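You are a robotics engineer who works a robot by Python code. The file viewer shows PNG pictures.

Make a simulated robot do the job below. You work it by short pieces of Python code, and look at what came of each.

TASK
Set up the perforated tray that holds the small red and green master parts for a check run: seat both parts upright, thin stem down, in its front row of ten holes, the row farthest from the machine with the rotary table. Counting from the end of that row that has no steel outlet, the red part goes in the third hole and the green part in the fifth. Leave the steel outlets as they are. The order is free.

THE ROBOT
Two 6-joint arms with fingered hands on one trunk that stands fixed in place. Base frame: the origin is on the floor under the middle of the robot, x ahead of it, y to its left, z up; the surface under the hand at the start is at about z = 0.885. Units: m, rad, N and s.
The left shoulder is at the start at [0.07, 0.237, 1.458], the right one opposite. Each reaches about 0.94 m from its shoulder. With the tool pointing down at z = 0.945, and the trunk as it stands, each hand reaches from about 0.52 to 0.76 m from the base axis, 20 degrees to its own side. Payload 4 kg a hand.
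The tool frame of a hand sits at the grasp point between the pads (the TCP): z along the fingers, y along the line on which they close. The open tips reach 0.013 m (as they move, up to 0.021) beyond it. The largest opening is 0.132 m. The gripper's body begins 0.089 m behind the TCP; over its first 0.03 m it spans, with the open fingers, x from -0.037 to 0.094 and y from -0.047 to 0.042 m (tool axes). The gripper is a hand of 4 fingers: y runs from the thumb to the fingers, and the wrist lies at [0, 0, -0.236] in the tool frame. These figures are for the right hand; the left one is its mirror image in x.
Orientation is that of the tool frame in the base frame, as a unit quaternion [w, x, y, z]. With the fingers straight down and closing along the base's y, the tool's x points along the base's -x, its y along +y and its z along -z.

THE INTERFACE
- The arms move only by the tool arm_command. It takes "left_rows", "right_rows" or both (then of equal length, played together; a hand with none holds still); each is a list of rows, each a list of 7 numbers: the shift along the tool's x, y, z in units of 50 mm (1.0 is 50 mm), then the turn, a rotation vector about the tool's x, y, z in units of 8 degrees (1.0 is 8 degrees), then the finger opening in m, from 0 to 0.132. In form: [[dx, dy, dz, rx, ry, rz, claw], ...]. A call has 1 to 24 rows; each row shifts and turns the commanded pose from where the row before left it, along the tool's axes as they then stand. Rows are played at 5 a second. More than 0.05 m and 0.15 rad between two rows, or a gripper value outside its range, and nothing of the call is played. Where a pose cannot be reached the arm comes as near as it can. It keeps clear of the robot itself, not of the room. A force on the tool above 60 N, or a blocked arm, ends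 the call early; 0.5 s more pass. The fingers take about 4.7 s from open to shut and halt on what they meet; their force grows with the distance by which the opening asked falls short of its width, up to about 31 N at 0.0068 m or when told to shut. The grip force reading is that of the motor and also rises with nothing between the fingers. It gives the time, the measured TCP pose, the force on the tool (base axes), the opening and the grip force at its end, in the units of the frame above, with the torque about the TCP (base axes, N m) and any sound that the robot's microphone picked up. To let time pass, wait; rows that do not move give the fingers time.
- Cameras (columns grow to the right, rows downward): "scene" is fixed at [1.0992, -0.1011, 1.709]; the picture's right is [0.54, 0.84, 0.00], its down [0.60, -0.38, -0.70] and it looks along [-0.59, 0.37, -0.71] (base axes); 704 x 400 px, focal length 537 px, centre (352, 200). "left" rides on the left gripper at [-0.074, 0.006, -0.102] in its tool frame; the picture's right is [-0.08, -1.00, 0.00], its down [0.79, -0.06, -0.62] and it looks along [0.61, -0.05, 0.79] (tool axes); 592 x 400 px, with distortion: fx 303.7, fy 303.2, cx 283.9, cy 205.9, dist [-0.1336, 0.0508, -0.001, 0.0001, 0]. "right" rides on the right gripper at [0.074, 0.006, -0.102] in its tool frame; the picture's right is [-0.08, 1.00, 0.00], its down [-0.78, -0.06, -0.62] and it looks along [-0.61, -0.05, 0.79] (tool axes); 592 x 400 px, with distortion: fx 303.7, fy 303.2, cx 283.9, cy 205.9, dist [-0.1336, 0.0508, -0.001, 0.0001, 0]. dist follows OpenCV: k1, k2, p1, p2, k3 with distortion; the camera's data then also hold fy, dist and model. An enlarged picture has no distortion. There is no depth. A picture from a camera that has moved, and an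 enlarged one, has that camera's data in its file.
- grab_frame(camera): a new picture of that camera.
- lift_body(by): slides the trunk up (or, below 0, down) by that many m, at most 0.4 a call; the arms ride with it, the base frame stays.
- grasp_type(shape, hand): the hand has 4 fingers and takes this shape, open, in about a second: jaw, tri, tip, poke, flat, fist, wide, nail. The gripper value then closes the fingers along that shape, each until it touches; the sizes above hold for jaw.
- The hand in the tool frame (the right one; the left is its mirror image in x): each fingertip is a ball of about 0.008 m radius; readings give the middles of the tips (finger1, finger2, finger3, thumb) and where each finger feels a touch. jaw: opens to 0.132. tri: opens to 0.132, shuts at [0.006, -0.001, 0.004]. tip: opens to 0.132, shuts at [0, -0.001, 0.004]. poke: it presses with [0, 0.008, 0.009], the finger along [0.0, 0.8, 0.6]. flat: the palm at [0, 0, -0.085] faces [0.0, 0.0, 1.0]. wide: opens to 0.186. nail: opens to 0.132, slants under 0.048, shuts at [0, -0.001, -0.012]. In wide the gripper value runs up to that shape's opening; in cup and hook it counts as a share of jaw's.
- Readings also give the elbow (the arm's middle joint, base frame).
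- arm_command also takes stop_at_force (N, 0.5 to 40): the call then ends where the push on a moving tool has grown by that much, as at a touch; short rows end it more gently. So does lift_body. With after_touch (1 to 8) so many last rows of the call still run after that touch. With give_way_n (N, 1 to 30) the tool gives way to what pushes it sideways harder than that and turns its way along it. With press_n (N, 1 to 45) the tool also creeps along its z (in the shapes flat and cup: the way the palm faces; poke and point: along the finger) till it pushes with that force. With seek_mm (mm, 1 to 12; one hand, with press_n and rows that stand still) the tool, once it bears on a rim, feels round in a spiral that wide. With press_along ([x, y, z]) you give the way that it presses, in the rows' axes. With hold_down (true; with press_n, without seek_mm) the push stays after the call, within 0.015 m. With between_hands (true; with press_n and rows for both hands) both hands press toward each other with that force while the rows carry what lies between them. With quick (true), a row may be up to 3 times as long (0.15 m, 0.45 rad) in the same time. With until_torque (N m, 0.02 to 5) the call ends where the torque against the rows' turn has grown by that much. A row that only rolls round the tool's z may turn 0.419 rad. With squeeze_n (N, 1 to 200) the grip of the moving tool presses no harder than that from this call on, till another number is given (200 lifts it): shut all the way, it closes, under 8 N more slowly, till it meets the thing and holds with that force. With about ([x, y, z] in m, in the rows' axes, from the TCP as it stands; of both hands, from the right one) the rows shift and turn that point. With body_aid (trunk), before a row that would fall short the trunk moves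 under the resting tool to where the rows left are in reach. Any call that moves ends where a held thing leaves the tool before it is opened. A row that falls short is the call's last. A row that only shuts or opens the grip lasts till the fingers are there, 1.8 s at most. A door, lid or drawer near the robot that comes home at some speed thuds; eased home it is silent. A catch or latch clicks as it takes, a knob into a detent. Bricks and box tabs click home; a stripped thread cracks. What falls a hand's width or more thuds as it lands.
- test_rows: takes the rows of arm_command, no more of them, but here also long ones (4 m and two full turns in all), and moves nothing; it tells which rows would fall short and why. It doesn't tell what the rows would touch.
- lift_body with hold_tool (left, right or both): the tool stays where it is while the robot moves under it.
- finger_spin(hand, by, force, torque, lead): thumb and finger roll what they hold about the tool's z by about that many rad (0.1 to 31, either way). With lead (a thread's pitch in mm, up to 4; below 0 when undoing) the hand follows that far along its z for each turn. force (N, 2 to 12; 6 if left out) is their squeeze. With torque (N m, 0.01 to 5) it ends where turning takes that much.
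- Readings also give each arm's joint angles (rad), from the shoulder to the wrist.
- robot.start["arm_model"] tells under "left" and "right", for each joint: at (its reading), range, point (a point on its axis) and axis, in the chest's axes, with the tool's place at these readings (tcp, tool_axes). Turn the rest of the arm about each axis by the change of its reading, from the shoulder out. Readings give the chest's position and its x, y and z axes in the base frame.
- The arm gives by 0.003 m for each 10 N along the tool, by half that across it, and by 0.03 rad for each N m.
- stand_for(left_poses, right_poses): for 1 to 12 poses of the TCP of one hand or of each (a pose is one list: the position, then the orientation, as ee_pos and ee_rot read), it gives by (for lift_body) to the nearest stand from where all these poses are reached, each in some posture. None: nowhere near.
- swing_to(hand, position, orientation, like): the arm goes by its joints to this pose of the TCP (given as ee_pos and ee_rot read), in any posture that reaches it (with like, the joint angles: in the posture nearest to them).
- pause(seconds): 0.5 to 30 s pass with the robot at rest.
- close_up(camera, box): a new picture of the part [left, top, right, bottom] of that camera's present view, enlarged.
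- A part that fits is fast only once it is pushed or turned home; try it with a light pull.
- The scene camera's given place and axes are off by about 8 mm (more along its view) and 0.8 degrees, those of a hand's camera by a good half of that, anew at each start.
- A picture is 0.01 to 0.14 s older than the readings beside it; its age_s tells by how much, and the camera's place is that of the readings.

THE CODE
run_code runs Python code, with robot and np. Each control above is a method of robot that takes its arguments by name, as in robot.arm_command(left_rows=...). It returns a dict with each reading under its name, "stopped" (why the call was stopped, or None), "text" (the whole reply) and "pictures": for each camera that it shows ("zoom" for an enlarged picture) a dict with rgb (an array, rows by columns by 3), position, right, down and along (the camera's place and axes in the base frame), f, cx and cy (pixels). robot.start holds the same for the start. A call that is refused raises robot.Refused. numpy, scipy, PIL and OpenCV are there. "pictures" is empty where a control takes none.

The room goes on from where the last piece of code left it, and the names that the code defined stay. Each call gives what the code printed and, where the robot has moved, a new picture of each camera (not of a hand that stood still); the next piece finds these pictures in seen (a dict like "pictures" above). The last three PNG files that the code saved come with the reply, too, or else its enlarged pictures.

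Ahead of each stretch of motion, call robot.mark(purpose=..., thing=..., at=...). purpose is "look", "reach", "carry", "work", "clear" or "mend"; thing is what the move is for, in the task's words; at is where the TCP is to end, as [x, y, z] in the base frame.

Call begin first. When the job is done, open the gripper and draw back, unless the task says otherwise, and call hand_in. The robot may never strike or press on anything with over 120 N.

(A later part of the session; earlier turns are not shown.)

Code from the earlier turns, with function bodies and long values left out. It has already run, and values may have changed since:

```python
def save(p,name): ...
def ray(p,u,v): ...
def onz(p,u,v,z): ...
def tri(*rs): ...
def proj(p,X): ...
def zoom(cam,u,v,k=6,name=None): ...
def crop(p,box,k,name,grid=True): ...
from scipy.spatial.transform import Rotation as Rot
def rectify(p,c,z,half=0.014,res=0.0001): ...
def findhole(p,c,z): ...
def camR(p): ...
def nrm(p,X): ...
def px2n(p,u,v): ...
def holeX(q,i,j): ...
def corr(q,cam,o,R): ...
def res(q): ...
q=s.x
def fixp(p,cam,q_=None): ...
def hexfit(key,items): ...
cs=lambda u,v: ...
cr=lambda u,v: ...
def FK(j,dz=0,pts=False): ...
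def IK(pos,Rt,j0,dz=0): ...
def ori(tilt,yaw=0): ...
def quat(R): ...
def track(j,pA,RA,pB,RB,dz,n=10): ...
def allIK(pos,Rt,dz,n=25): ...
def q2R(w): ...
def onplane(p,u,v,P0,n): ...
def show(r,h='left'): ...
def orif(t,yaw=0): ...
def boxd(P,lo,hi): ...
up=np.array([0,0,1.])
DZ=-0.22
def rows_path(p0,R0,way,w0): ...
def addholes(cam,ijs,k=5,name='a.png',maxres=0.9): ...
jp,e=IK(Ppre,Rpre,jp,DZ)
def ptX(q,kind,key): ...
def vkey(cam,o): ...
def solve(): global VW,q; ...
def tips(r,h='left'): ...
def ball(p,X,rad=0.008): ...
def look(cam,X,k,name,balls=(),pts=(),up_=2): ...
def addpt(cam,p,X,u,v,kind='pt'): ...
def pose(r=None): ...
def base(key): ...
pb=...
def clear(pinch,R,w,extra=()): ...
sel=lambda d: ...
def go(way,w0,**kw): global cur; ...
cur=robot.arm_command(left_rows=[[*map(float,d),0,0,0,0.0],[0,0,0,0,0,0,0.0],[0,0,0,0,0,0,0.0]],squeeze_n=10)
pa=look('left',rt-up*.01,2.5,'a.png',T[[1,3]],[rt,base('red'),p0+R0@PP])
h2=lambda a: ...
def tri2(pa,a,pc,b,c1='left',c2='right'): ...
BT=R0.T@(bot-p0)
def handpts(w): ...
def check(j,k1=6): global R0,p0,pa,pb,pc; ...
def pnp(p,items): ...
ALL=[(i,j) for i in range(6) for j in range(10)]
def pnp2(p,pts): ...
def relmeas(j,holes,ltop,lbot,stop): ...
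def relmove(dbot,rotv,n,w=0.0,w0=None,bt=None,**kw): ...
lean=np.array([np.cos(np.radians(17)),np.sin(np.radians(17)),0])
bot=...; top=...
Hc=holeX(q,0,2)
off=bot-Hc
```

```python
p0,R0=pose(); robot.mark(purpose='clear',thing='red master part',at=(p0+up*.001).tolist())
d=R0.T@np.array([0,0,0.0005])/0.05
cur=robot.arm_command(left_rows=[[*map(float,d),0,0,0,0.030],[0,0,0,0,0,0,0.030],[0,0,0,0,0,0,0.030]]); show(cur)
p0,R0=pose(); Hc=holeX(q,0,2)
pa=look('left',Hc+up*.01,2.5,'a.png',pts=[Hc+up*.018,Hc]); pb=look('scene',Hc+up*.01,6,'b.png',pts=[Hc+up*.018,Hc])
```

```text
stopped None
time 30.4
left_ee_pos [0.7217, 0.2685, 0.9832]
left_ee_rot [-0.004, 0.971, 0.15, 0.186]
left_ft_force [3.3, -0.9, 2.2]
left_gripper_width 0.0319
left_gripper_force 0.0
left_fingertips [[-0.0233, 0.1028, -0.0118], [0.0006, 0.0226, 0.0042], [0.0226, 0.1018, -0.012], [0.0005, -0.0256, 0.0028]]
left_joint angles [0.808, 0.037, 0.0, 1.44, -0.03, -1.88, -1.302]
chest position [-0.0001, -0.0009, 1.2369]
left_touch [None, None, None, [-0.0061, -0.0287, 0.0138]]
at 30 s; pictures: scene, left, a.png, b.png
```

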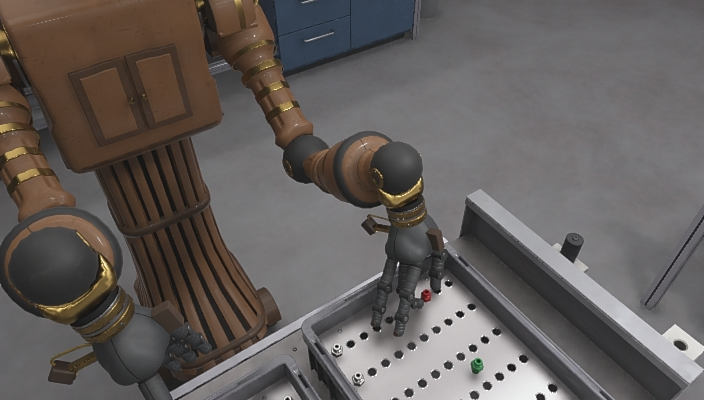

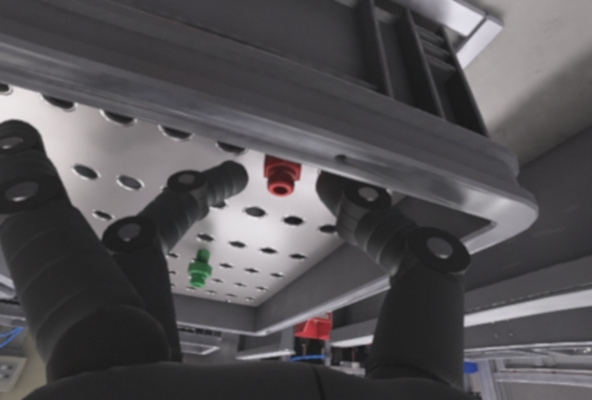

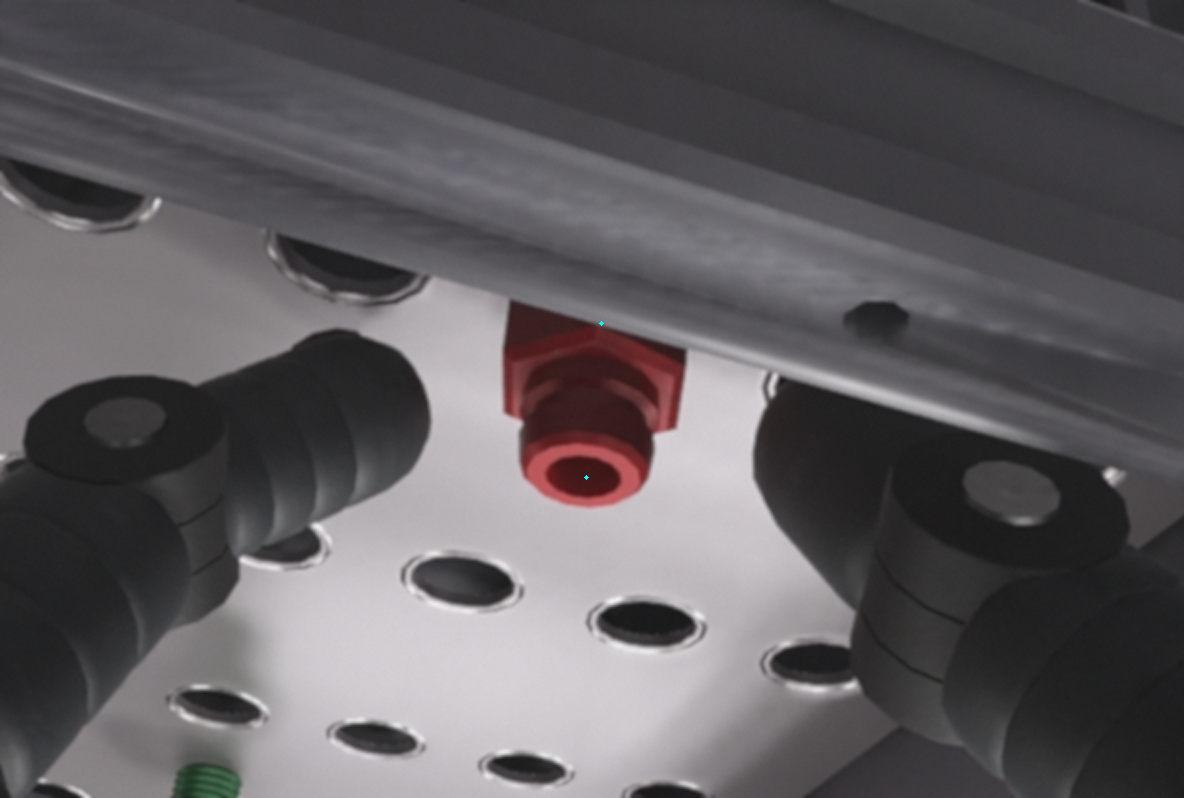

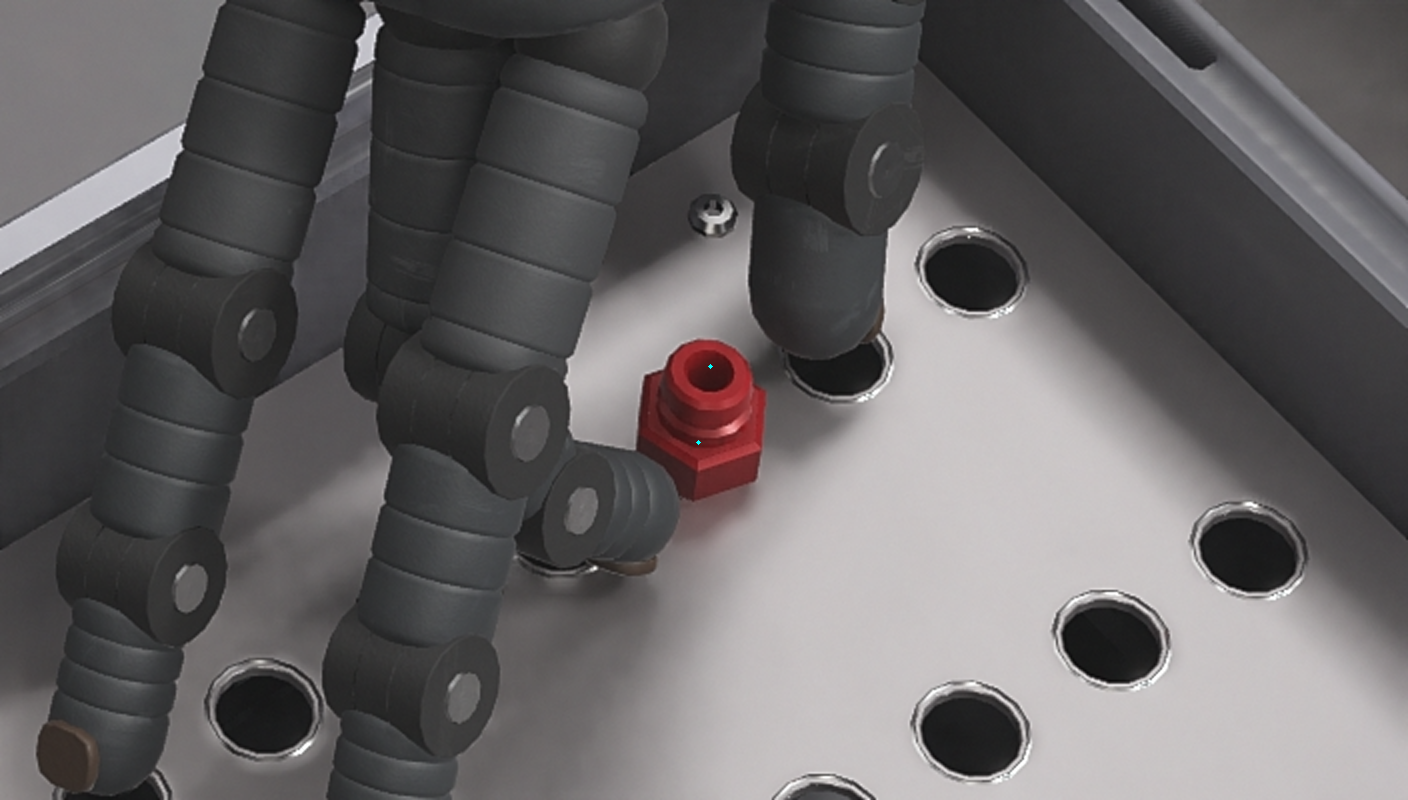

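```python
def orir(t,yaw,roll):
    l=np.array([np.cos(np.radians(yaw)),np.sin(np.radians(yaw)),0]); return Rot.from_rotvec(-np.radians(roll)*l).as_matrix()@orif(t,yaw)
SPARE='wide'
PP=np.array([-0.0002,0.0003,0.004])
Rg=orir(28,26,3.5); Pg=base('green')+up*0.0187-Rg@PP
p0,R0=pose(); p0t=np.array([0.7205,0.2676,0.9838])   # pose from the pictures, the reading bears noise
dlt=p0-p0t
way=[(p0t+[0.001,0,.012],R0,.030,2),(p0t+[.006,0,.029],orir(22,17,3),.030,2),(p0t+[.035,-.006,.038],orir(24,19,3.2),.030,2),(Pg+[-.030,-.012,.030],Rg,.030,4),(Pg+[-.008,-.004,.014],Rg,.030,3),(Pg+up*.004,Rg,.030,3)]
pA=p0t
for pB,RB,_,n in way:
    cs_=[clear(pA+(pB-pA)*s_+RB@[0,0,.0045],RB,.030,[(base('green'),.03),(holeX(q,0,2),.018)]) for s_ in (.25,.5,.75,1)]
    print(pB,[(min(c,key=c.get),min(c.values())) for c in cs_],min(c['cam'] for c in cs_)); pA=pB
print(IK(Pg,Rg,jp,DZ))
print(robot.test_rows(left_rows=rows_path(p0t,R0,way+[(Pg,Rg,.03,1)],.03))['text'])
for sp,w in (('tight',.014),('wide',.030)):
    SPARE=sp
    for t,yaw in ((28,16),(25,15),(24,15),(24,17)): print(sp,t,yaw,clear(holeX(q,0,4)+up*.0135,orir(t,yaw,3.5),w,[(holeX(q,0,2),.018)]))
```

```text
[0.7215 0.2676 0.9958] [('f2', 4.0), ('f2', 4.1), ('th', 4.9), ('th', 6.0)] 47.4
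[0.7265 0.2676 1.0128] [('th', 8.1), ('th', 11.0), ('th', 14.3), ('th', 17.9)] 58.3
[0.7555 0.2616 1.0218] [('th', 19.0), ('th', 20.7), ('th', 23.9), ('th', 28.5)] 62.0
[0.8342 0.2368 1.0186] [('th', 38.0), ('f2', 46.2), ('f2', 30.9), ('f2', 22.7)] 46.4
[0.8562 0.2448 1.0026] [('f2', 17.4), ('th', 12.7), ('th', 7.0), ('th', 2.8)] 55.6
[0.8642 0.2488 0.9926] [('th', 2.3), ('th', 2.2), ('th', 2.6), ('f2', 2.5)] 59.8
(array([ 1.2433, -0.0362,  0.    ,  0.5487, -0.1891, -1.3325, -1.0689]), np.float64(9.370411056773203e-10))
every row is in reach
left fingertips at the last pose, as now bent (base frame): [[0.886, 0.145, 0.993], [0.877, 0.229, 0.984], [0.922, 0.165, 1.014], [0.855, 0.272, 0.983]]
tight 28 16 {'f2': 23.4, 'th': 0.4, 'f1': 2.6, 'f3': 24.7, 'palm': 36.3, 'cam': 40.1}
tight 25 15 {'f2': 24.9, 'th': 3.2, 'f1': 3.8, 'f3': 23.6, 'palm': 39.5, 'cam': 42.9}
tight 24 15 {'f2': 25.6, 'th': 3.9, 'f1': 4.2, 'f3': 23.3, 'palm': 40.5, 'cam': 43.7}
tight 24 17 {'f2': 27.1, 'th': 2.8, 'f1': 4.2, 'f3': 23.3, 'palm': 40.2, 'cam': 43.2}
wide 28 16 {'f2': 24.1, 'th': -0.3, 'f1': 6.8, 'f3': 33.2, 'palm': 36.3, 'cam': 40.1}
wide 25 15 {'f2': 25.6, 'th': 2.4, 'f1': 8.7, 'f3': 32.6, 'palm': 39.5, 'cam': 42.9}
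wide 24 15 {'f2': 26.4, 'th': 3.2, 'f1': 9.5, 'f3': 32.4, 'palm': 40.5, 'cam': 43.7}
wide 24 17 {'f2': 27.9, 'th': 1.9, 'f1': 9.2, 'f3': 32.1, 'palm': 40.2, 'cam': 43.2}
at 30 s; pictures: scene
```

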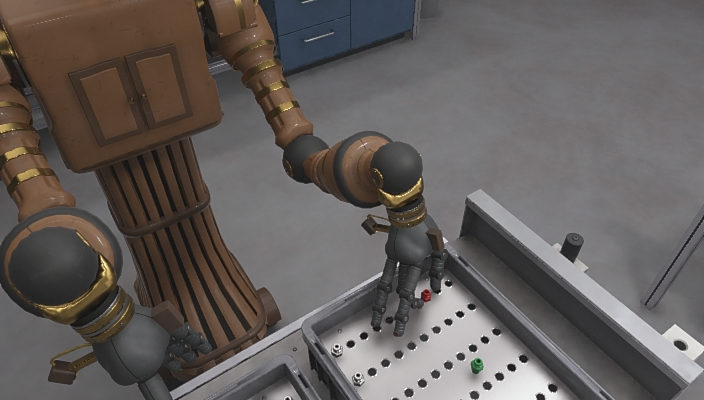

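```python
robot.mark(purpose='reach',thing='green master part',at=Pg.tolist())
cur=robot.arm_command(left_rows=rows_path(p0t,R0,way,.030)); show(cur)
p0,R0=pose(); T=tips(cur); gt=ptX(q,'top','green'); print('err',(p0-way[-1][0])*1000)
pa=look('left',gt-up*.01,2.5,'a.png',T[[1,3]],[gt,base('green'),p0+R0@PP]); pb=look('scene',gt,6,'b.png',T[[1,3]],[gt]); pc=look('right',gt,6,'c.png',T[[1,3]],[gt,base('green'),p0+R0@PP])
```

```text
stopped None
time 34.3
left_ee_pos [0.865, 0.2489, 0.992]
left_ee_rot [-0.028, 0.944, 0.225, 0.238]
left_ft_force [0.4, -0.2, 0.4]
left_gripper_width 0.0308
left_gripper_force 0.0
left_fingertips [[-0.0232, 0.1025, -0.0123], [0.0006, 0.0226, 0.0042], [0.0226, 0.1018, -0.012], [-0.0001, -0.0242, 0.0029]]
left_joint angles [1.251, -0.037, 0.0, 0.543, -0.188, -1.342, -1.07]
chest position [-0.0003, -0.0007, 1.2368]
err [ 0.8006  0.0745 -0.5973]
at 34 s; pictures: scene, left, a.png, b.png, c.png
```

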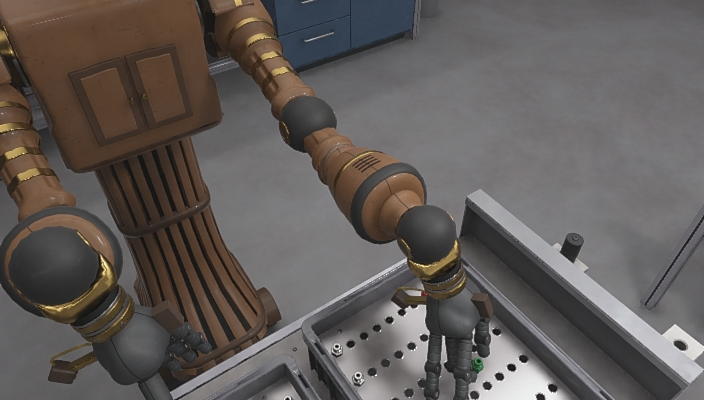

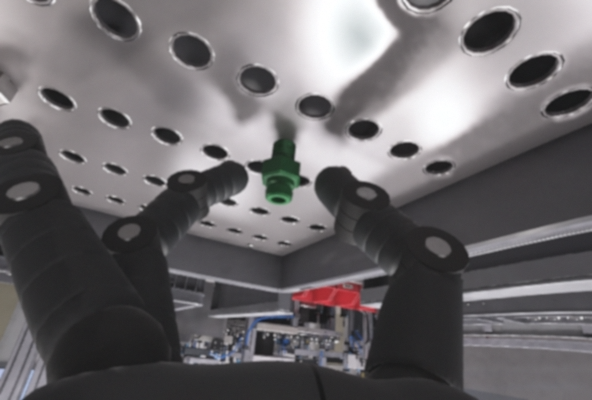

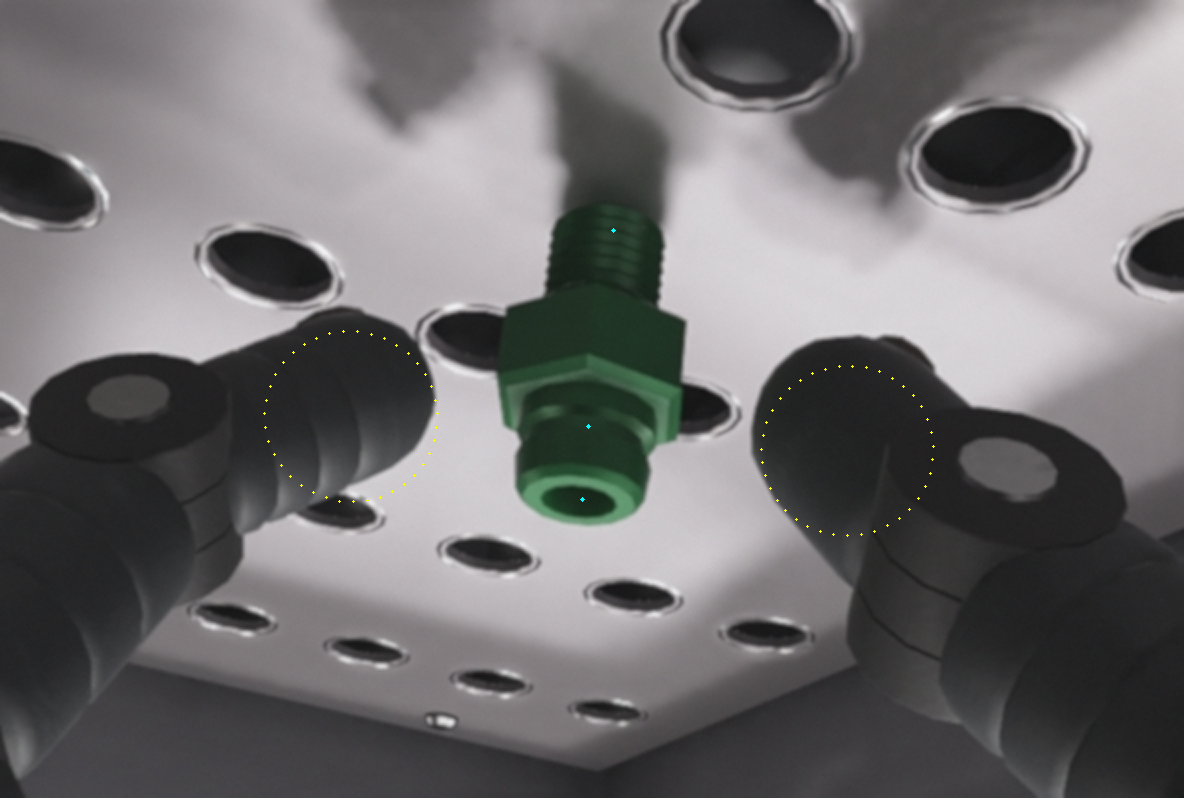

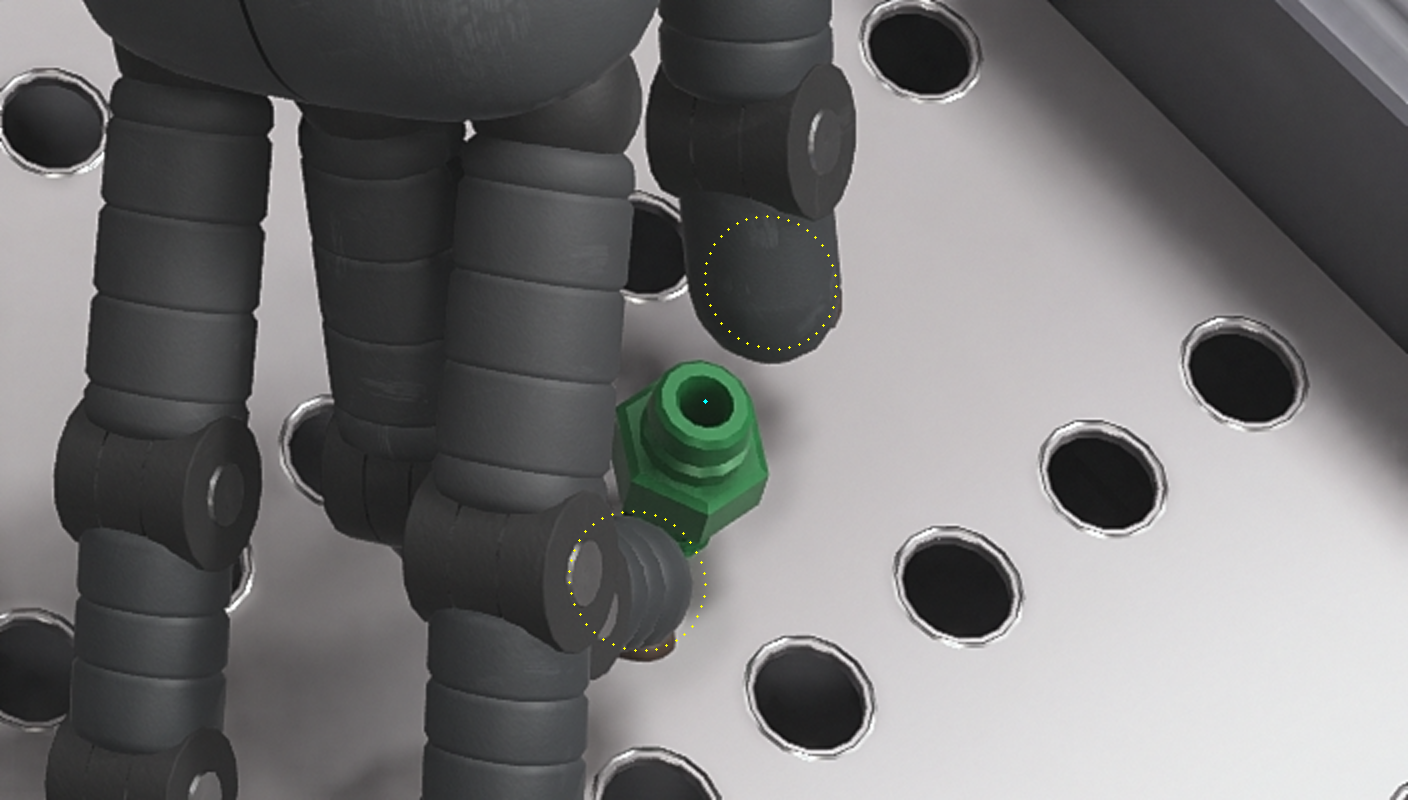

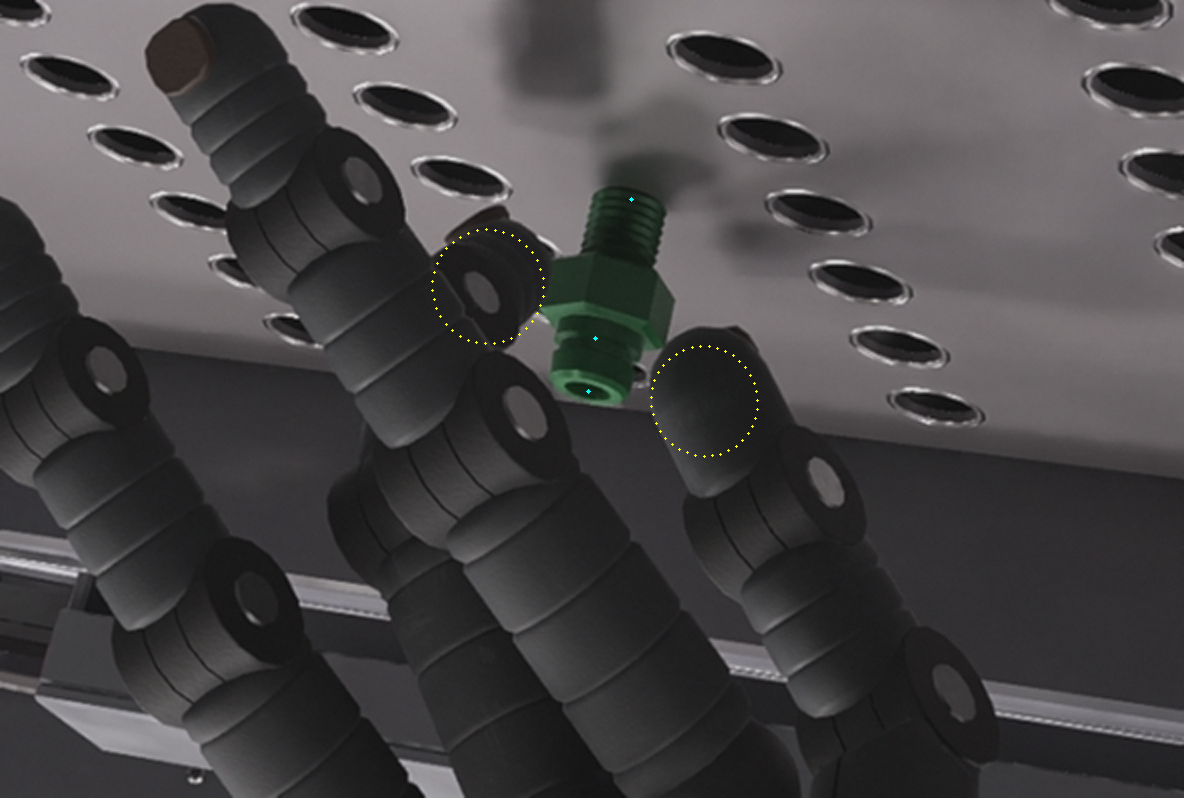

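```python
pl_=pnp2(pa,[(995,155),(269,266),(487,554),(633,597),(766,634),(365,650),(490,682),(607,711),(232,618)])
th=tri(ray(pl_,*h2((851,435))),ray(fixp(pc,'right'),*h2((713,390))),ray(fixp(pb,'scene'),*h2((768,288))))
f2=tri(ray(pl_,*h2((351,395))),ray(fixp(pc,'right'),*h2((497,274))),ray(fixp(pb,'scene'),*h2((627,583))))
Ry=Rot.from_euler('z',26,degrees=True).as_matrix()
print((th[0]-base('green'))@Ry*1000,th[1],(f2[0]-base('green'))@Ry*1000,f2[1])
mid=((th[0]+f2[0])/2-base('green'))@Ry
mv=Ry@np.array([-mid[0]-0.0002,0,0.0185-mid[2]]); print(mv)
if np.linalg.norm(mv)<0.006:
    d=[float(x) for x in R0.T@mv/0.05/2]
    cur=robot.arm_command(left_rows=[d+[0,0,0,.030]]*2+[[0,0,0,0,0,0,.030]]+[[0,0,0,0,0,0,0.0]]*2,squeeze_n=10); show(cur)
    p0,R0=pose(); T=tips(cur)
    pa=look('left',gt-up*.01,2.5,'a.png',(),[gt,base('green')]); pb=look('scene',gt,6,'b.png',(),[gt]); pc=look('right',gt,6,'c.png',(),[gt,base('green')])
```

```text
[(2, 2), (3, 4), (4, 2), (4, 1), (4, 0), (5, 2), (5, 1), (5, 0), (5, 3)]
pnp [ 0.0003  0.0002 -0.0002 -0.0004  0.0026  0.0002] 0.8609619332829488
[ 0.071  24.9803 19.7881] [0.00029992645964146476, 0.00036020072457321125, 0.0003736265622473686] [  0.5618 -22.281   21.6027] [8.761060658585469e-05, 6.12737212972479e-05, 8.742866783239521e-05]
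[-0.0005 -0.0002 -0.0022]
stopped None
time 36.7
left_ee_pos [0.8661, 0.2491, 0.988]
left_ee_rot [-0.028, 0.944, 0.225, 0.238]
left_ft_force [0.3, -0.4, 0.8]
left_gripper_width 0.0152
left_gripper_force 10.1
left_fingertips [[-0.0225, 0.0893, -0.0023], [0.0, 0.0141, 0.0039], [0.0225, 0.0883, -0.0029], [0.0001, -0.0147, 0.0029]]
left_joint angles [1.257, -0.037, 0.0, 0.524, -0.188, -1.33, -1.066]
chest position [-0.0003, -0.0006, 1.2368]
left_touch [None, [0.0001, 0.0094, 0.0043], None, [-0.0007, -0.0077, 0.0033]]
at 37 s; pictures: scene, left, a.png, b.png, c.png
```

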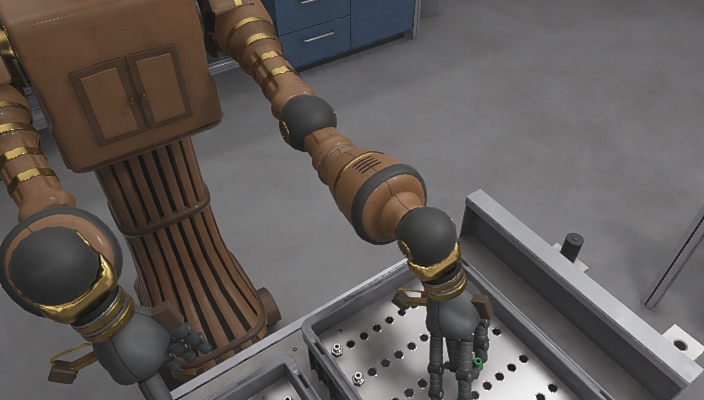

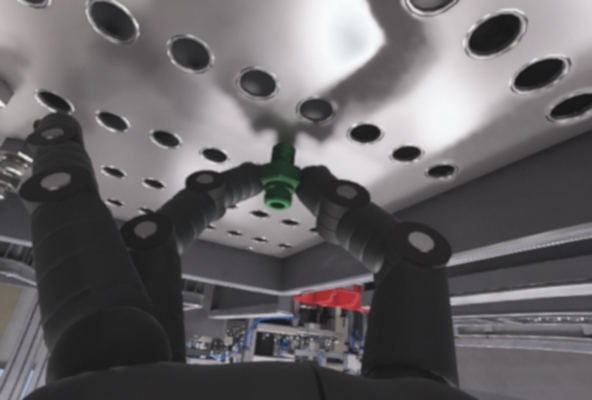

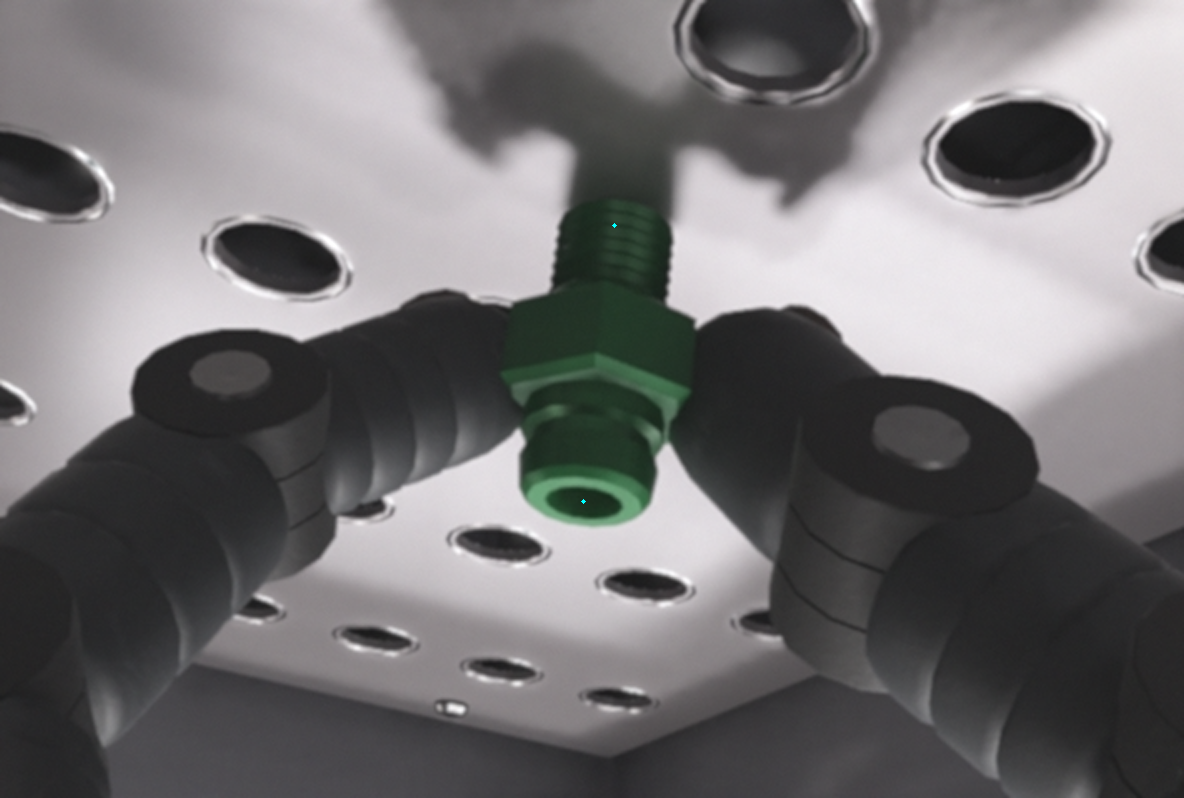

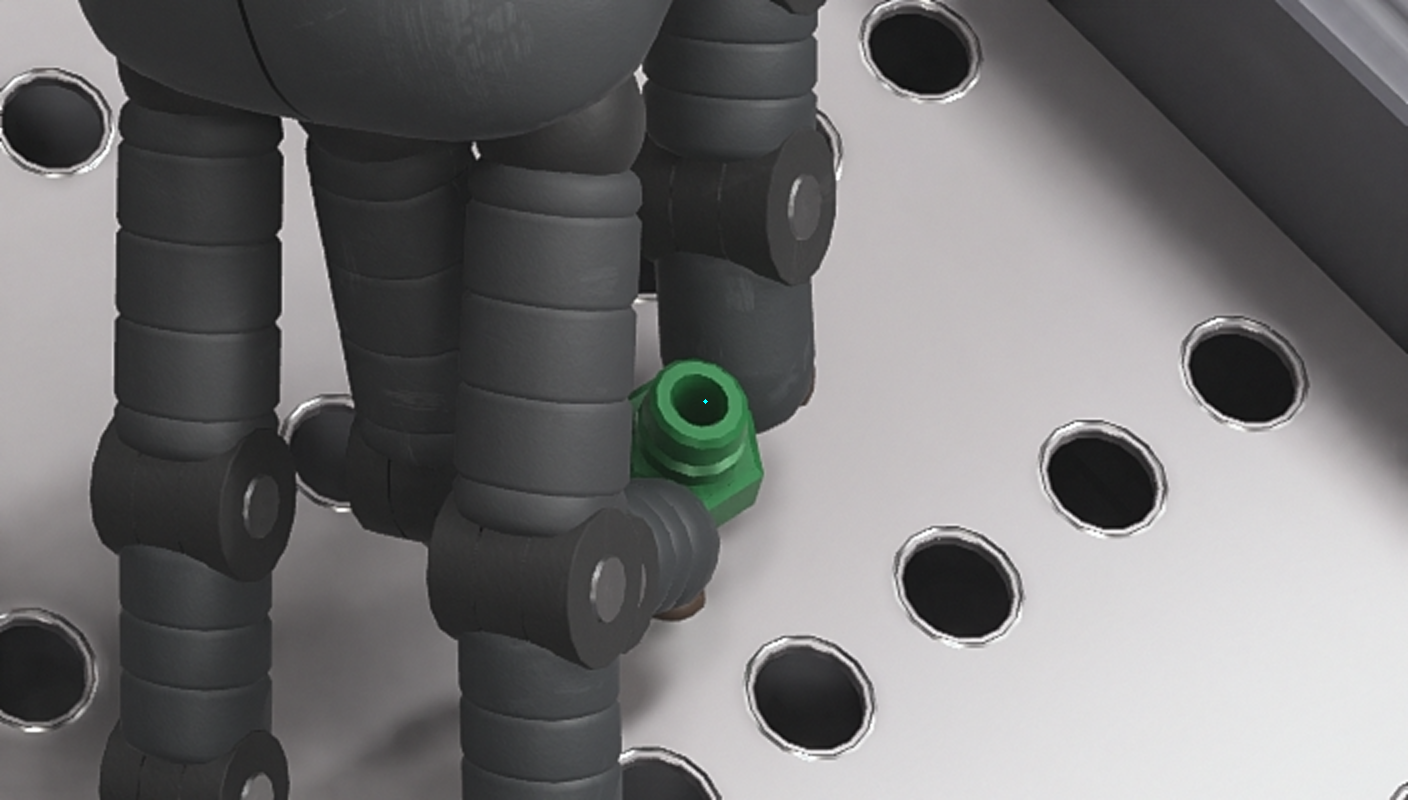

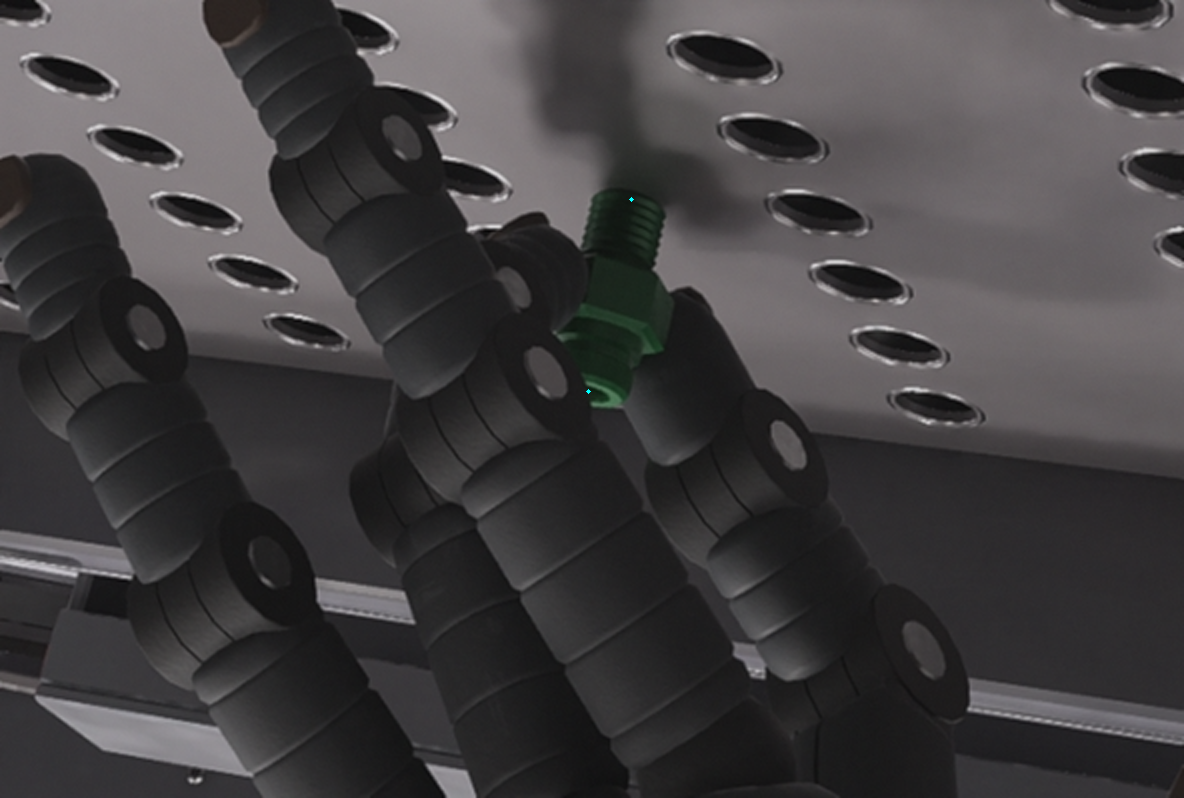

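```python
SPARE='tight'
p0t=base('green')+up*.0186-Rg@PP; BT=Rg.T@(base('green')-p0t); print(p0t,BT)
Rp=orir(24.5,14.5,3.5); Pp=holeX(q,0,4)+up*0.0035-Rp@BT
way=[(p0t+[-.002,0,.010],Rg,0,2),(p0t+[-.018,-.003,.020],orir(28,25,3.5),0,2),(Pp+[.014,.002,.017],orir(25,15.5,3.5),0,6),(Pp+[.002,0,.007],Rp,0,2),(Pp,Rp,0,2)]
pA=p0t; ok=True
for pB,RB,_,n in way:
    cs_=[clear(pA+(pB-pA)*s_+RB@[0,0,.0045],RB,.014,[(holeX(q,0,2),.018)]) for s_ in (.25,.5,.75,1)]
    print(pB,[(min(c,key=c.get),min(c.values())) for c in cs_]); pA=pB; ok&=min(min(c.values()) for c in cs_)>4
print('final',clear(Pp-up*.009+Rp@[0,0,.0045],Rp,.014,[(holeX(q,0,2),.018)]))
if ok:
    robot.mark(purpose='carry',thing='green master part',at=(Pp-up*.009).tolist())
    cur=robot.arm_command(left_rows=rows_path(p0t,Rg,way,0.0)); show(cur); check(4); print('f1',(tips(cur)[0]-holeX(q,0,4))*1000)
```

```text
[0.8642 0.2488 0.9885] [-0.0089 -0.0008  0.0204]
[0.8622 0.2488 0.9985] [('f1', 9.9), ('f1', 12.4), ('f1', 14.9), ('f1', 17.4)]
[0.8462 0.2458 1.0085] [('f1', 19.9), ('f1', 22.4), ('f1', 24.9), ('f1', 27.4)]
[0.7367 0.2193 1.0091] [('f1', 28.6), ('f1', 28.7), ('th', 28.9), ('th', 21.0)]
[0.7247 0.2173 0.9991] [('th', 19.7), ('th', 18.6), ('th', 17.6), ('th', 15.6)]
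[0.7227 0.2173 0.9921] [('th', 14.1), ('th', 12.7), ('th', 11.3), ('th', 9.8)]
final {'f2': 25.9, 'th': 4.4, 'f1': 3.2, 'f3': 22.6, 'palm': 38.9, 'cam': 42.1}
stopped None
time 39.9
left_ee_pos [0.7219, 0.2191, 0.9938]
left_ee_rot [0.004, 0.969, 0.13, 0.211]
left_ft_force [-0.1, 0.4, 0.0]
left_gripper_width 0.0152
left_gripper_force 9.9
left_fingertips [[-0.0223, 0.078, 0.0045], [0.0, 0.0141, 0.0039], [0.023, 0.0781, 0.0039], [0.0001, -0.0147, 0.0029]]
left_joint angles [0.792, -0.072, 0.0, 1.492, -0.117, -1.861, -1.323]
chest position [-0.0002, -0.0007, 1.2369]
left_touch [None, [-0.0004, 0.0087, 0.0044], None, [0.0005, -0.0082, 0.0027]]
bottom - hole mm [-0.9  1.7  5.2]
f1 [  0.5535 -78.6202  19.1937]
at 40 s; pictures: scene, left, a.png, b.png, c.png
```

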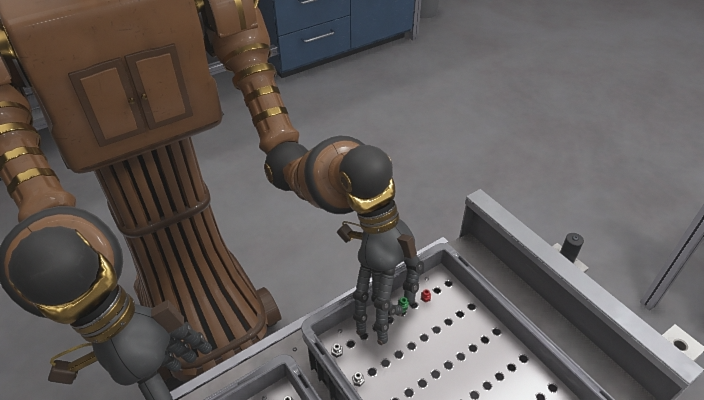

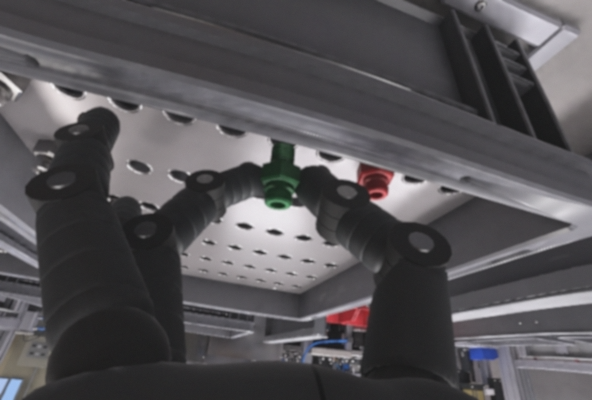

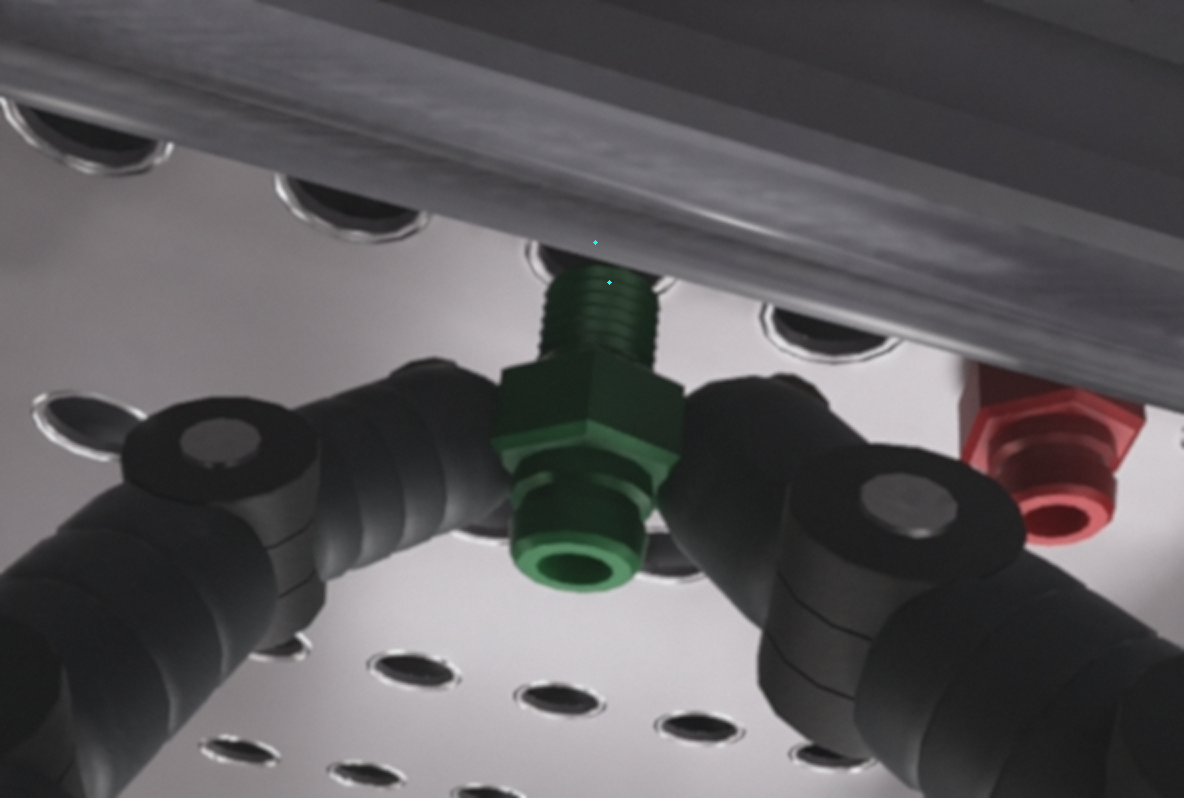

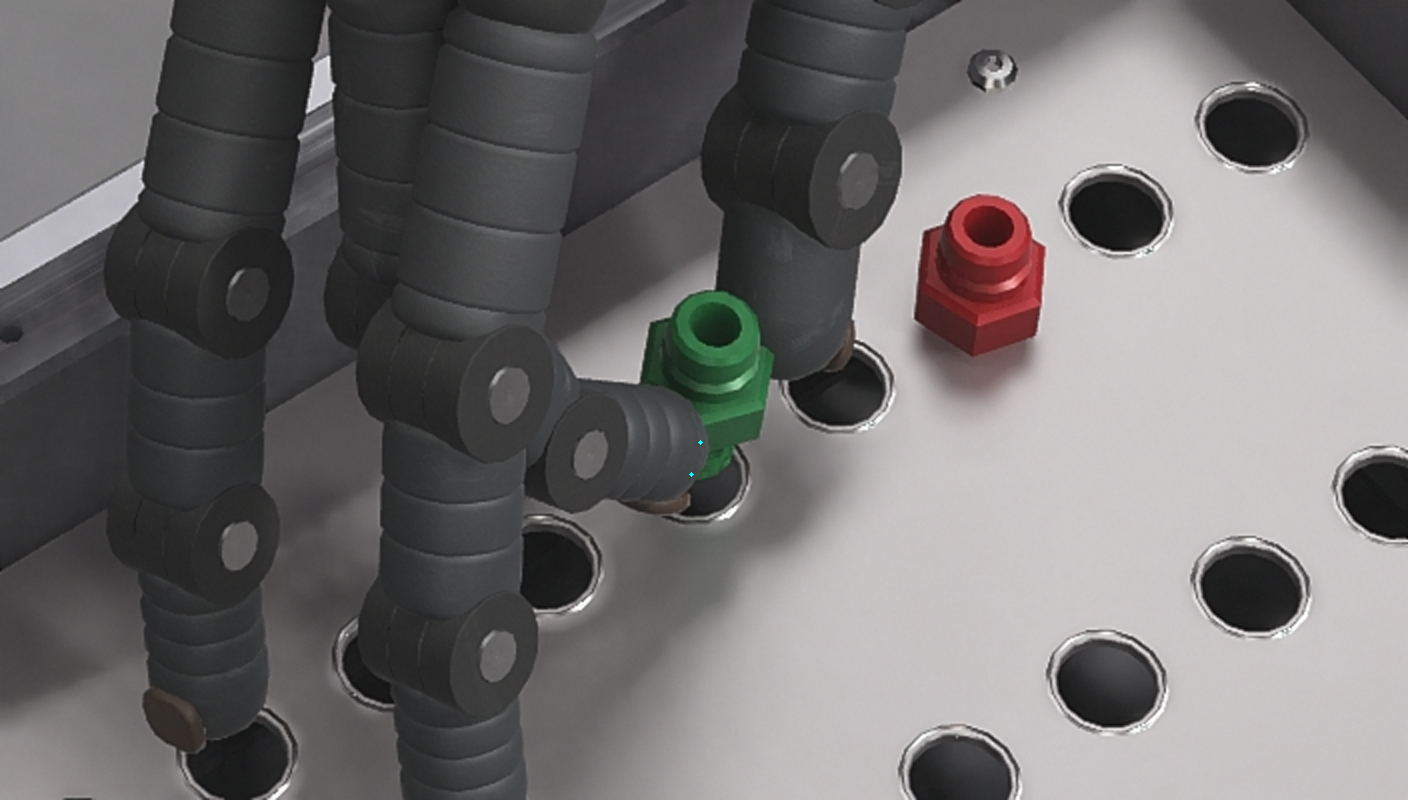

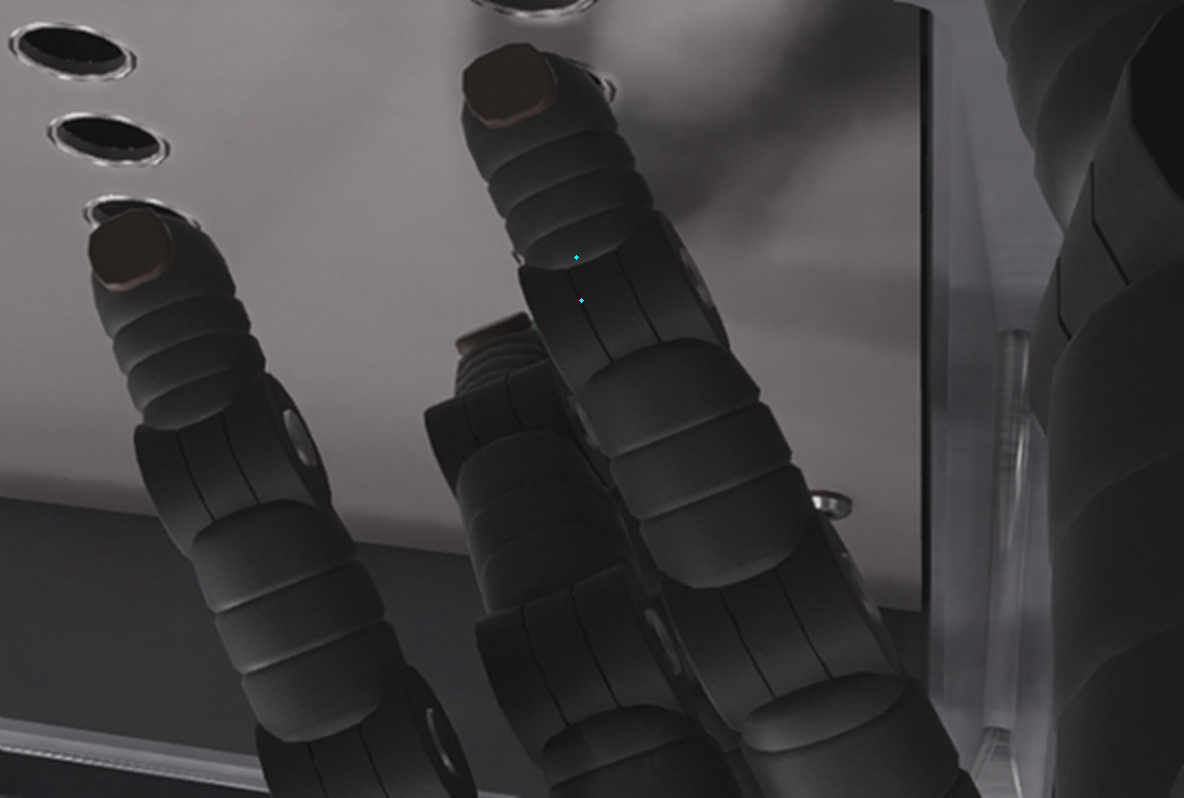

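```python
top,bot=relmeas(4,[(87,124),(354,197),(603,261),(832,323),(96,426),(414,670),(560,700),(699,728),(239,751),(367,774)],(576,567),(604,291),(716,326))
print('scene bottom pred',((proj(fixp(pb,'scene'),np.array([bot+.0056*np.array([np.cos(a),np.sin(a),0]) for a in np.radians([-30,0,30,60])]))+.5)-[310,130])*7)
print('red top',(tri(ray(pnp2(pa,[(87,124),(354,197),(603,261),(832,323),(96,426),(414,670),(560,700),(699,728),(239,751),(367,774)]),*h2((1057,519))),ray(fixp(pb,'scene'),*h2((988,226))))[0]-holeX(q,0,2))*1000)
crop(pb,(310,130,400,270),7,'a.png')
```

```text
[(0, 6), (0, 5), (0, 4), (0, 3), (1, 6), (2, 4), (2, 3), (2, 2), (3, 5), (3, 4)]
pnp [-0.0012 -0.0014 -0.0017 -0.0029  0.0008 -0.    ] 2.806446334940252
top-hole [ 0.3916  1.2497 34.7621] 3.4070746896587133e-06 bottom-hole [-1.3974  0.2739  4.7484]
scene bottom pred [[258.9314 776.6242]
 [328.7419 757.1304]
 [375.4561 709.8795]
 [386.5922 647.7343]]
[(0, 6), (0, 5), (0, 4), (0, 3), (1, 6), (2, 4), (2, 3), (2, 2), (3, 5), (3, 4)]
pnp [-0.0012 -0.0014 -0.0017 -0.0029  0.0008 -0.    ] 2.806446334940252
red top [-0.0099 -0.0483 17.2237]
at 40 s; pictures: a.png
```

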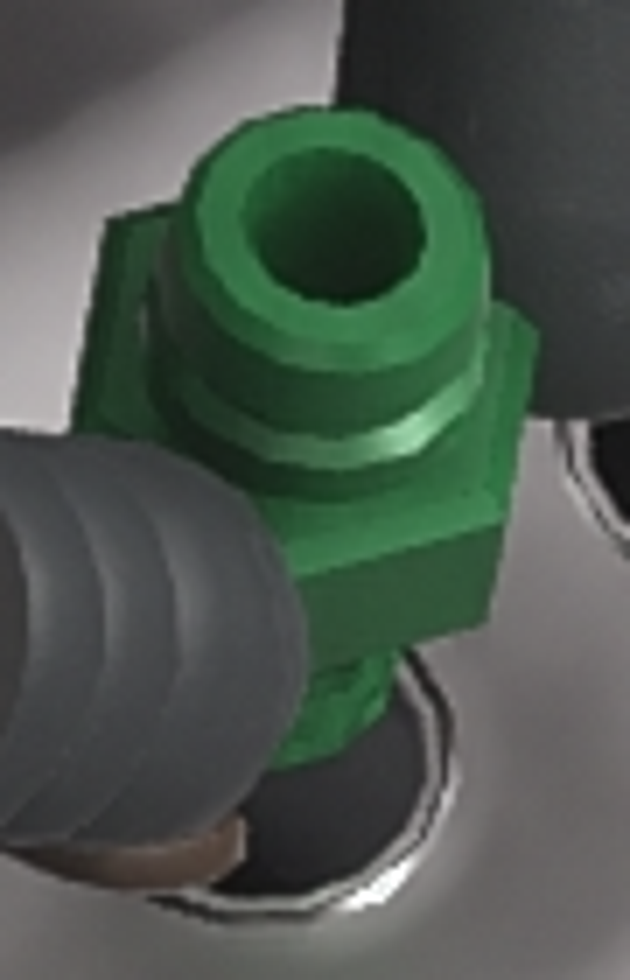

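```python
p0,R0=pose()
P1=p0+[.0016,-.0003,-.0022]; P2=p0+[.0013,-.0004,-.0097]
cur=robot.arm_command(left_rows=rows_path(p0,R0,[(P1,R0,0,2),(P2,R0,0,5)],0.0),stop_at_force=3); show(cur); check(4); print('f1',(tips(cur)[0]-holeX(q,0,4))*1000)
```

```text
stopped None
time 41.8
left_ee_pos [0.7233, 0.2169, 0.984]
left_ee_rot [0.004, 0.969, 0.13, 0.211]
left_ft_force [-0.1, 0.1, 0.8]
left_gripper_width 0.0152
left_gripper_force 10.3
left_fingertips [[-0.0223, 0.078, 0.0045], [0.0, 0.0141, 0.0039], [0.023, 0.0781, 0.0039], [0.0001, -0.0147, 0.0029]]
left_joint angles [0.777, -0.073, 0.0, 1.484, -0.119, -1.838, -1.321]
chest position [-0.0002, -0.0007, 1.2369]
left_touch [None, [-0.0003, 0.0095, 0.0041], None, [-0.0005, -0.0077, 0.0029]]
bottom - hole mm [ 0.5 -0.5 -4.6]
f1 [  1.9535 -80.8202   9.3937]
at 42 s; pictures: scene, left, a.png, b.png, c.png
```

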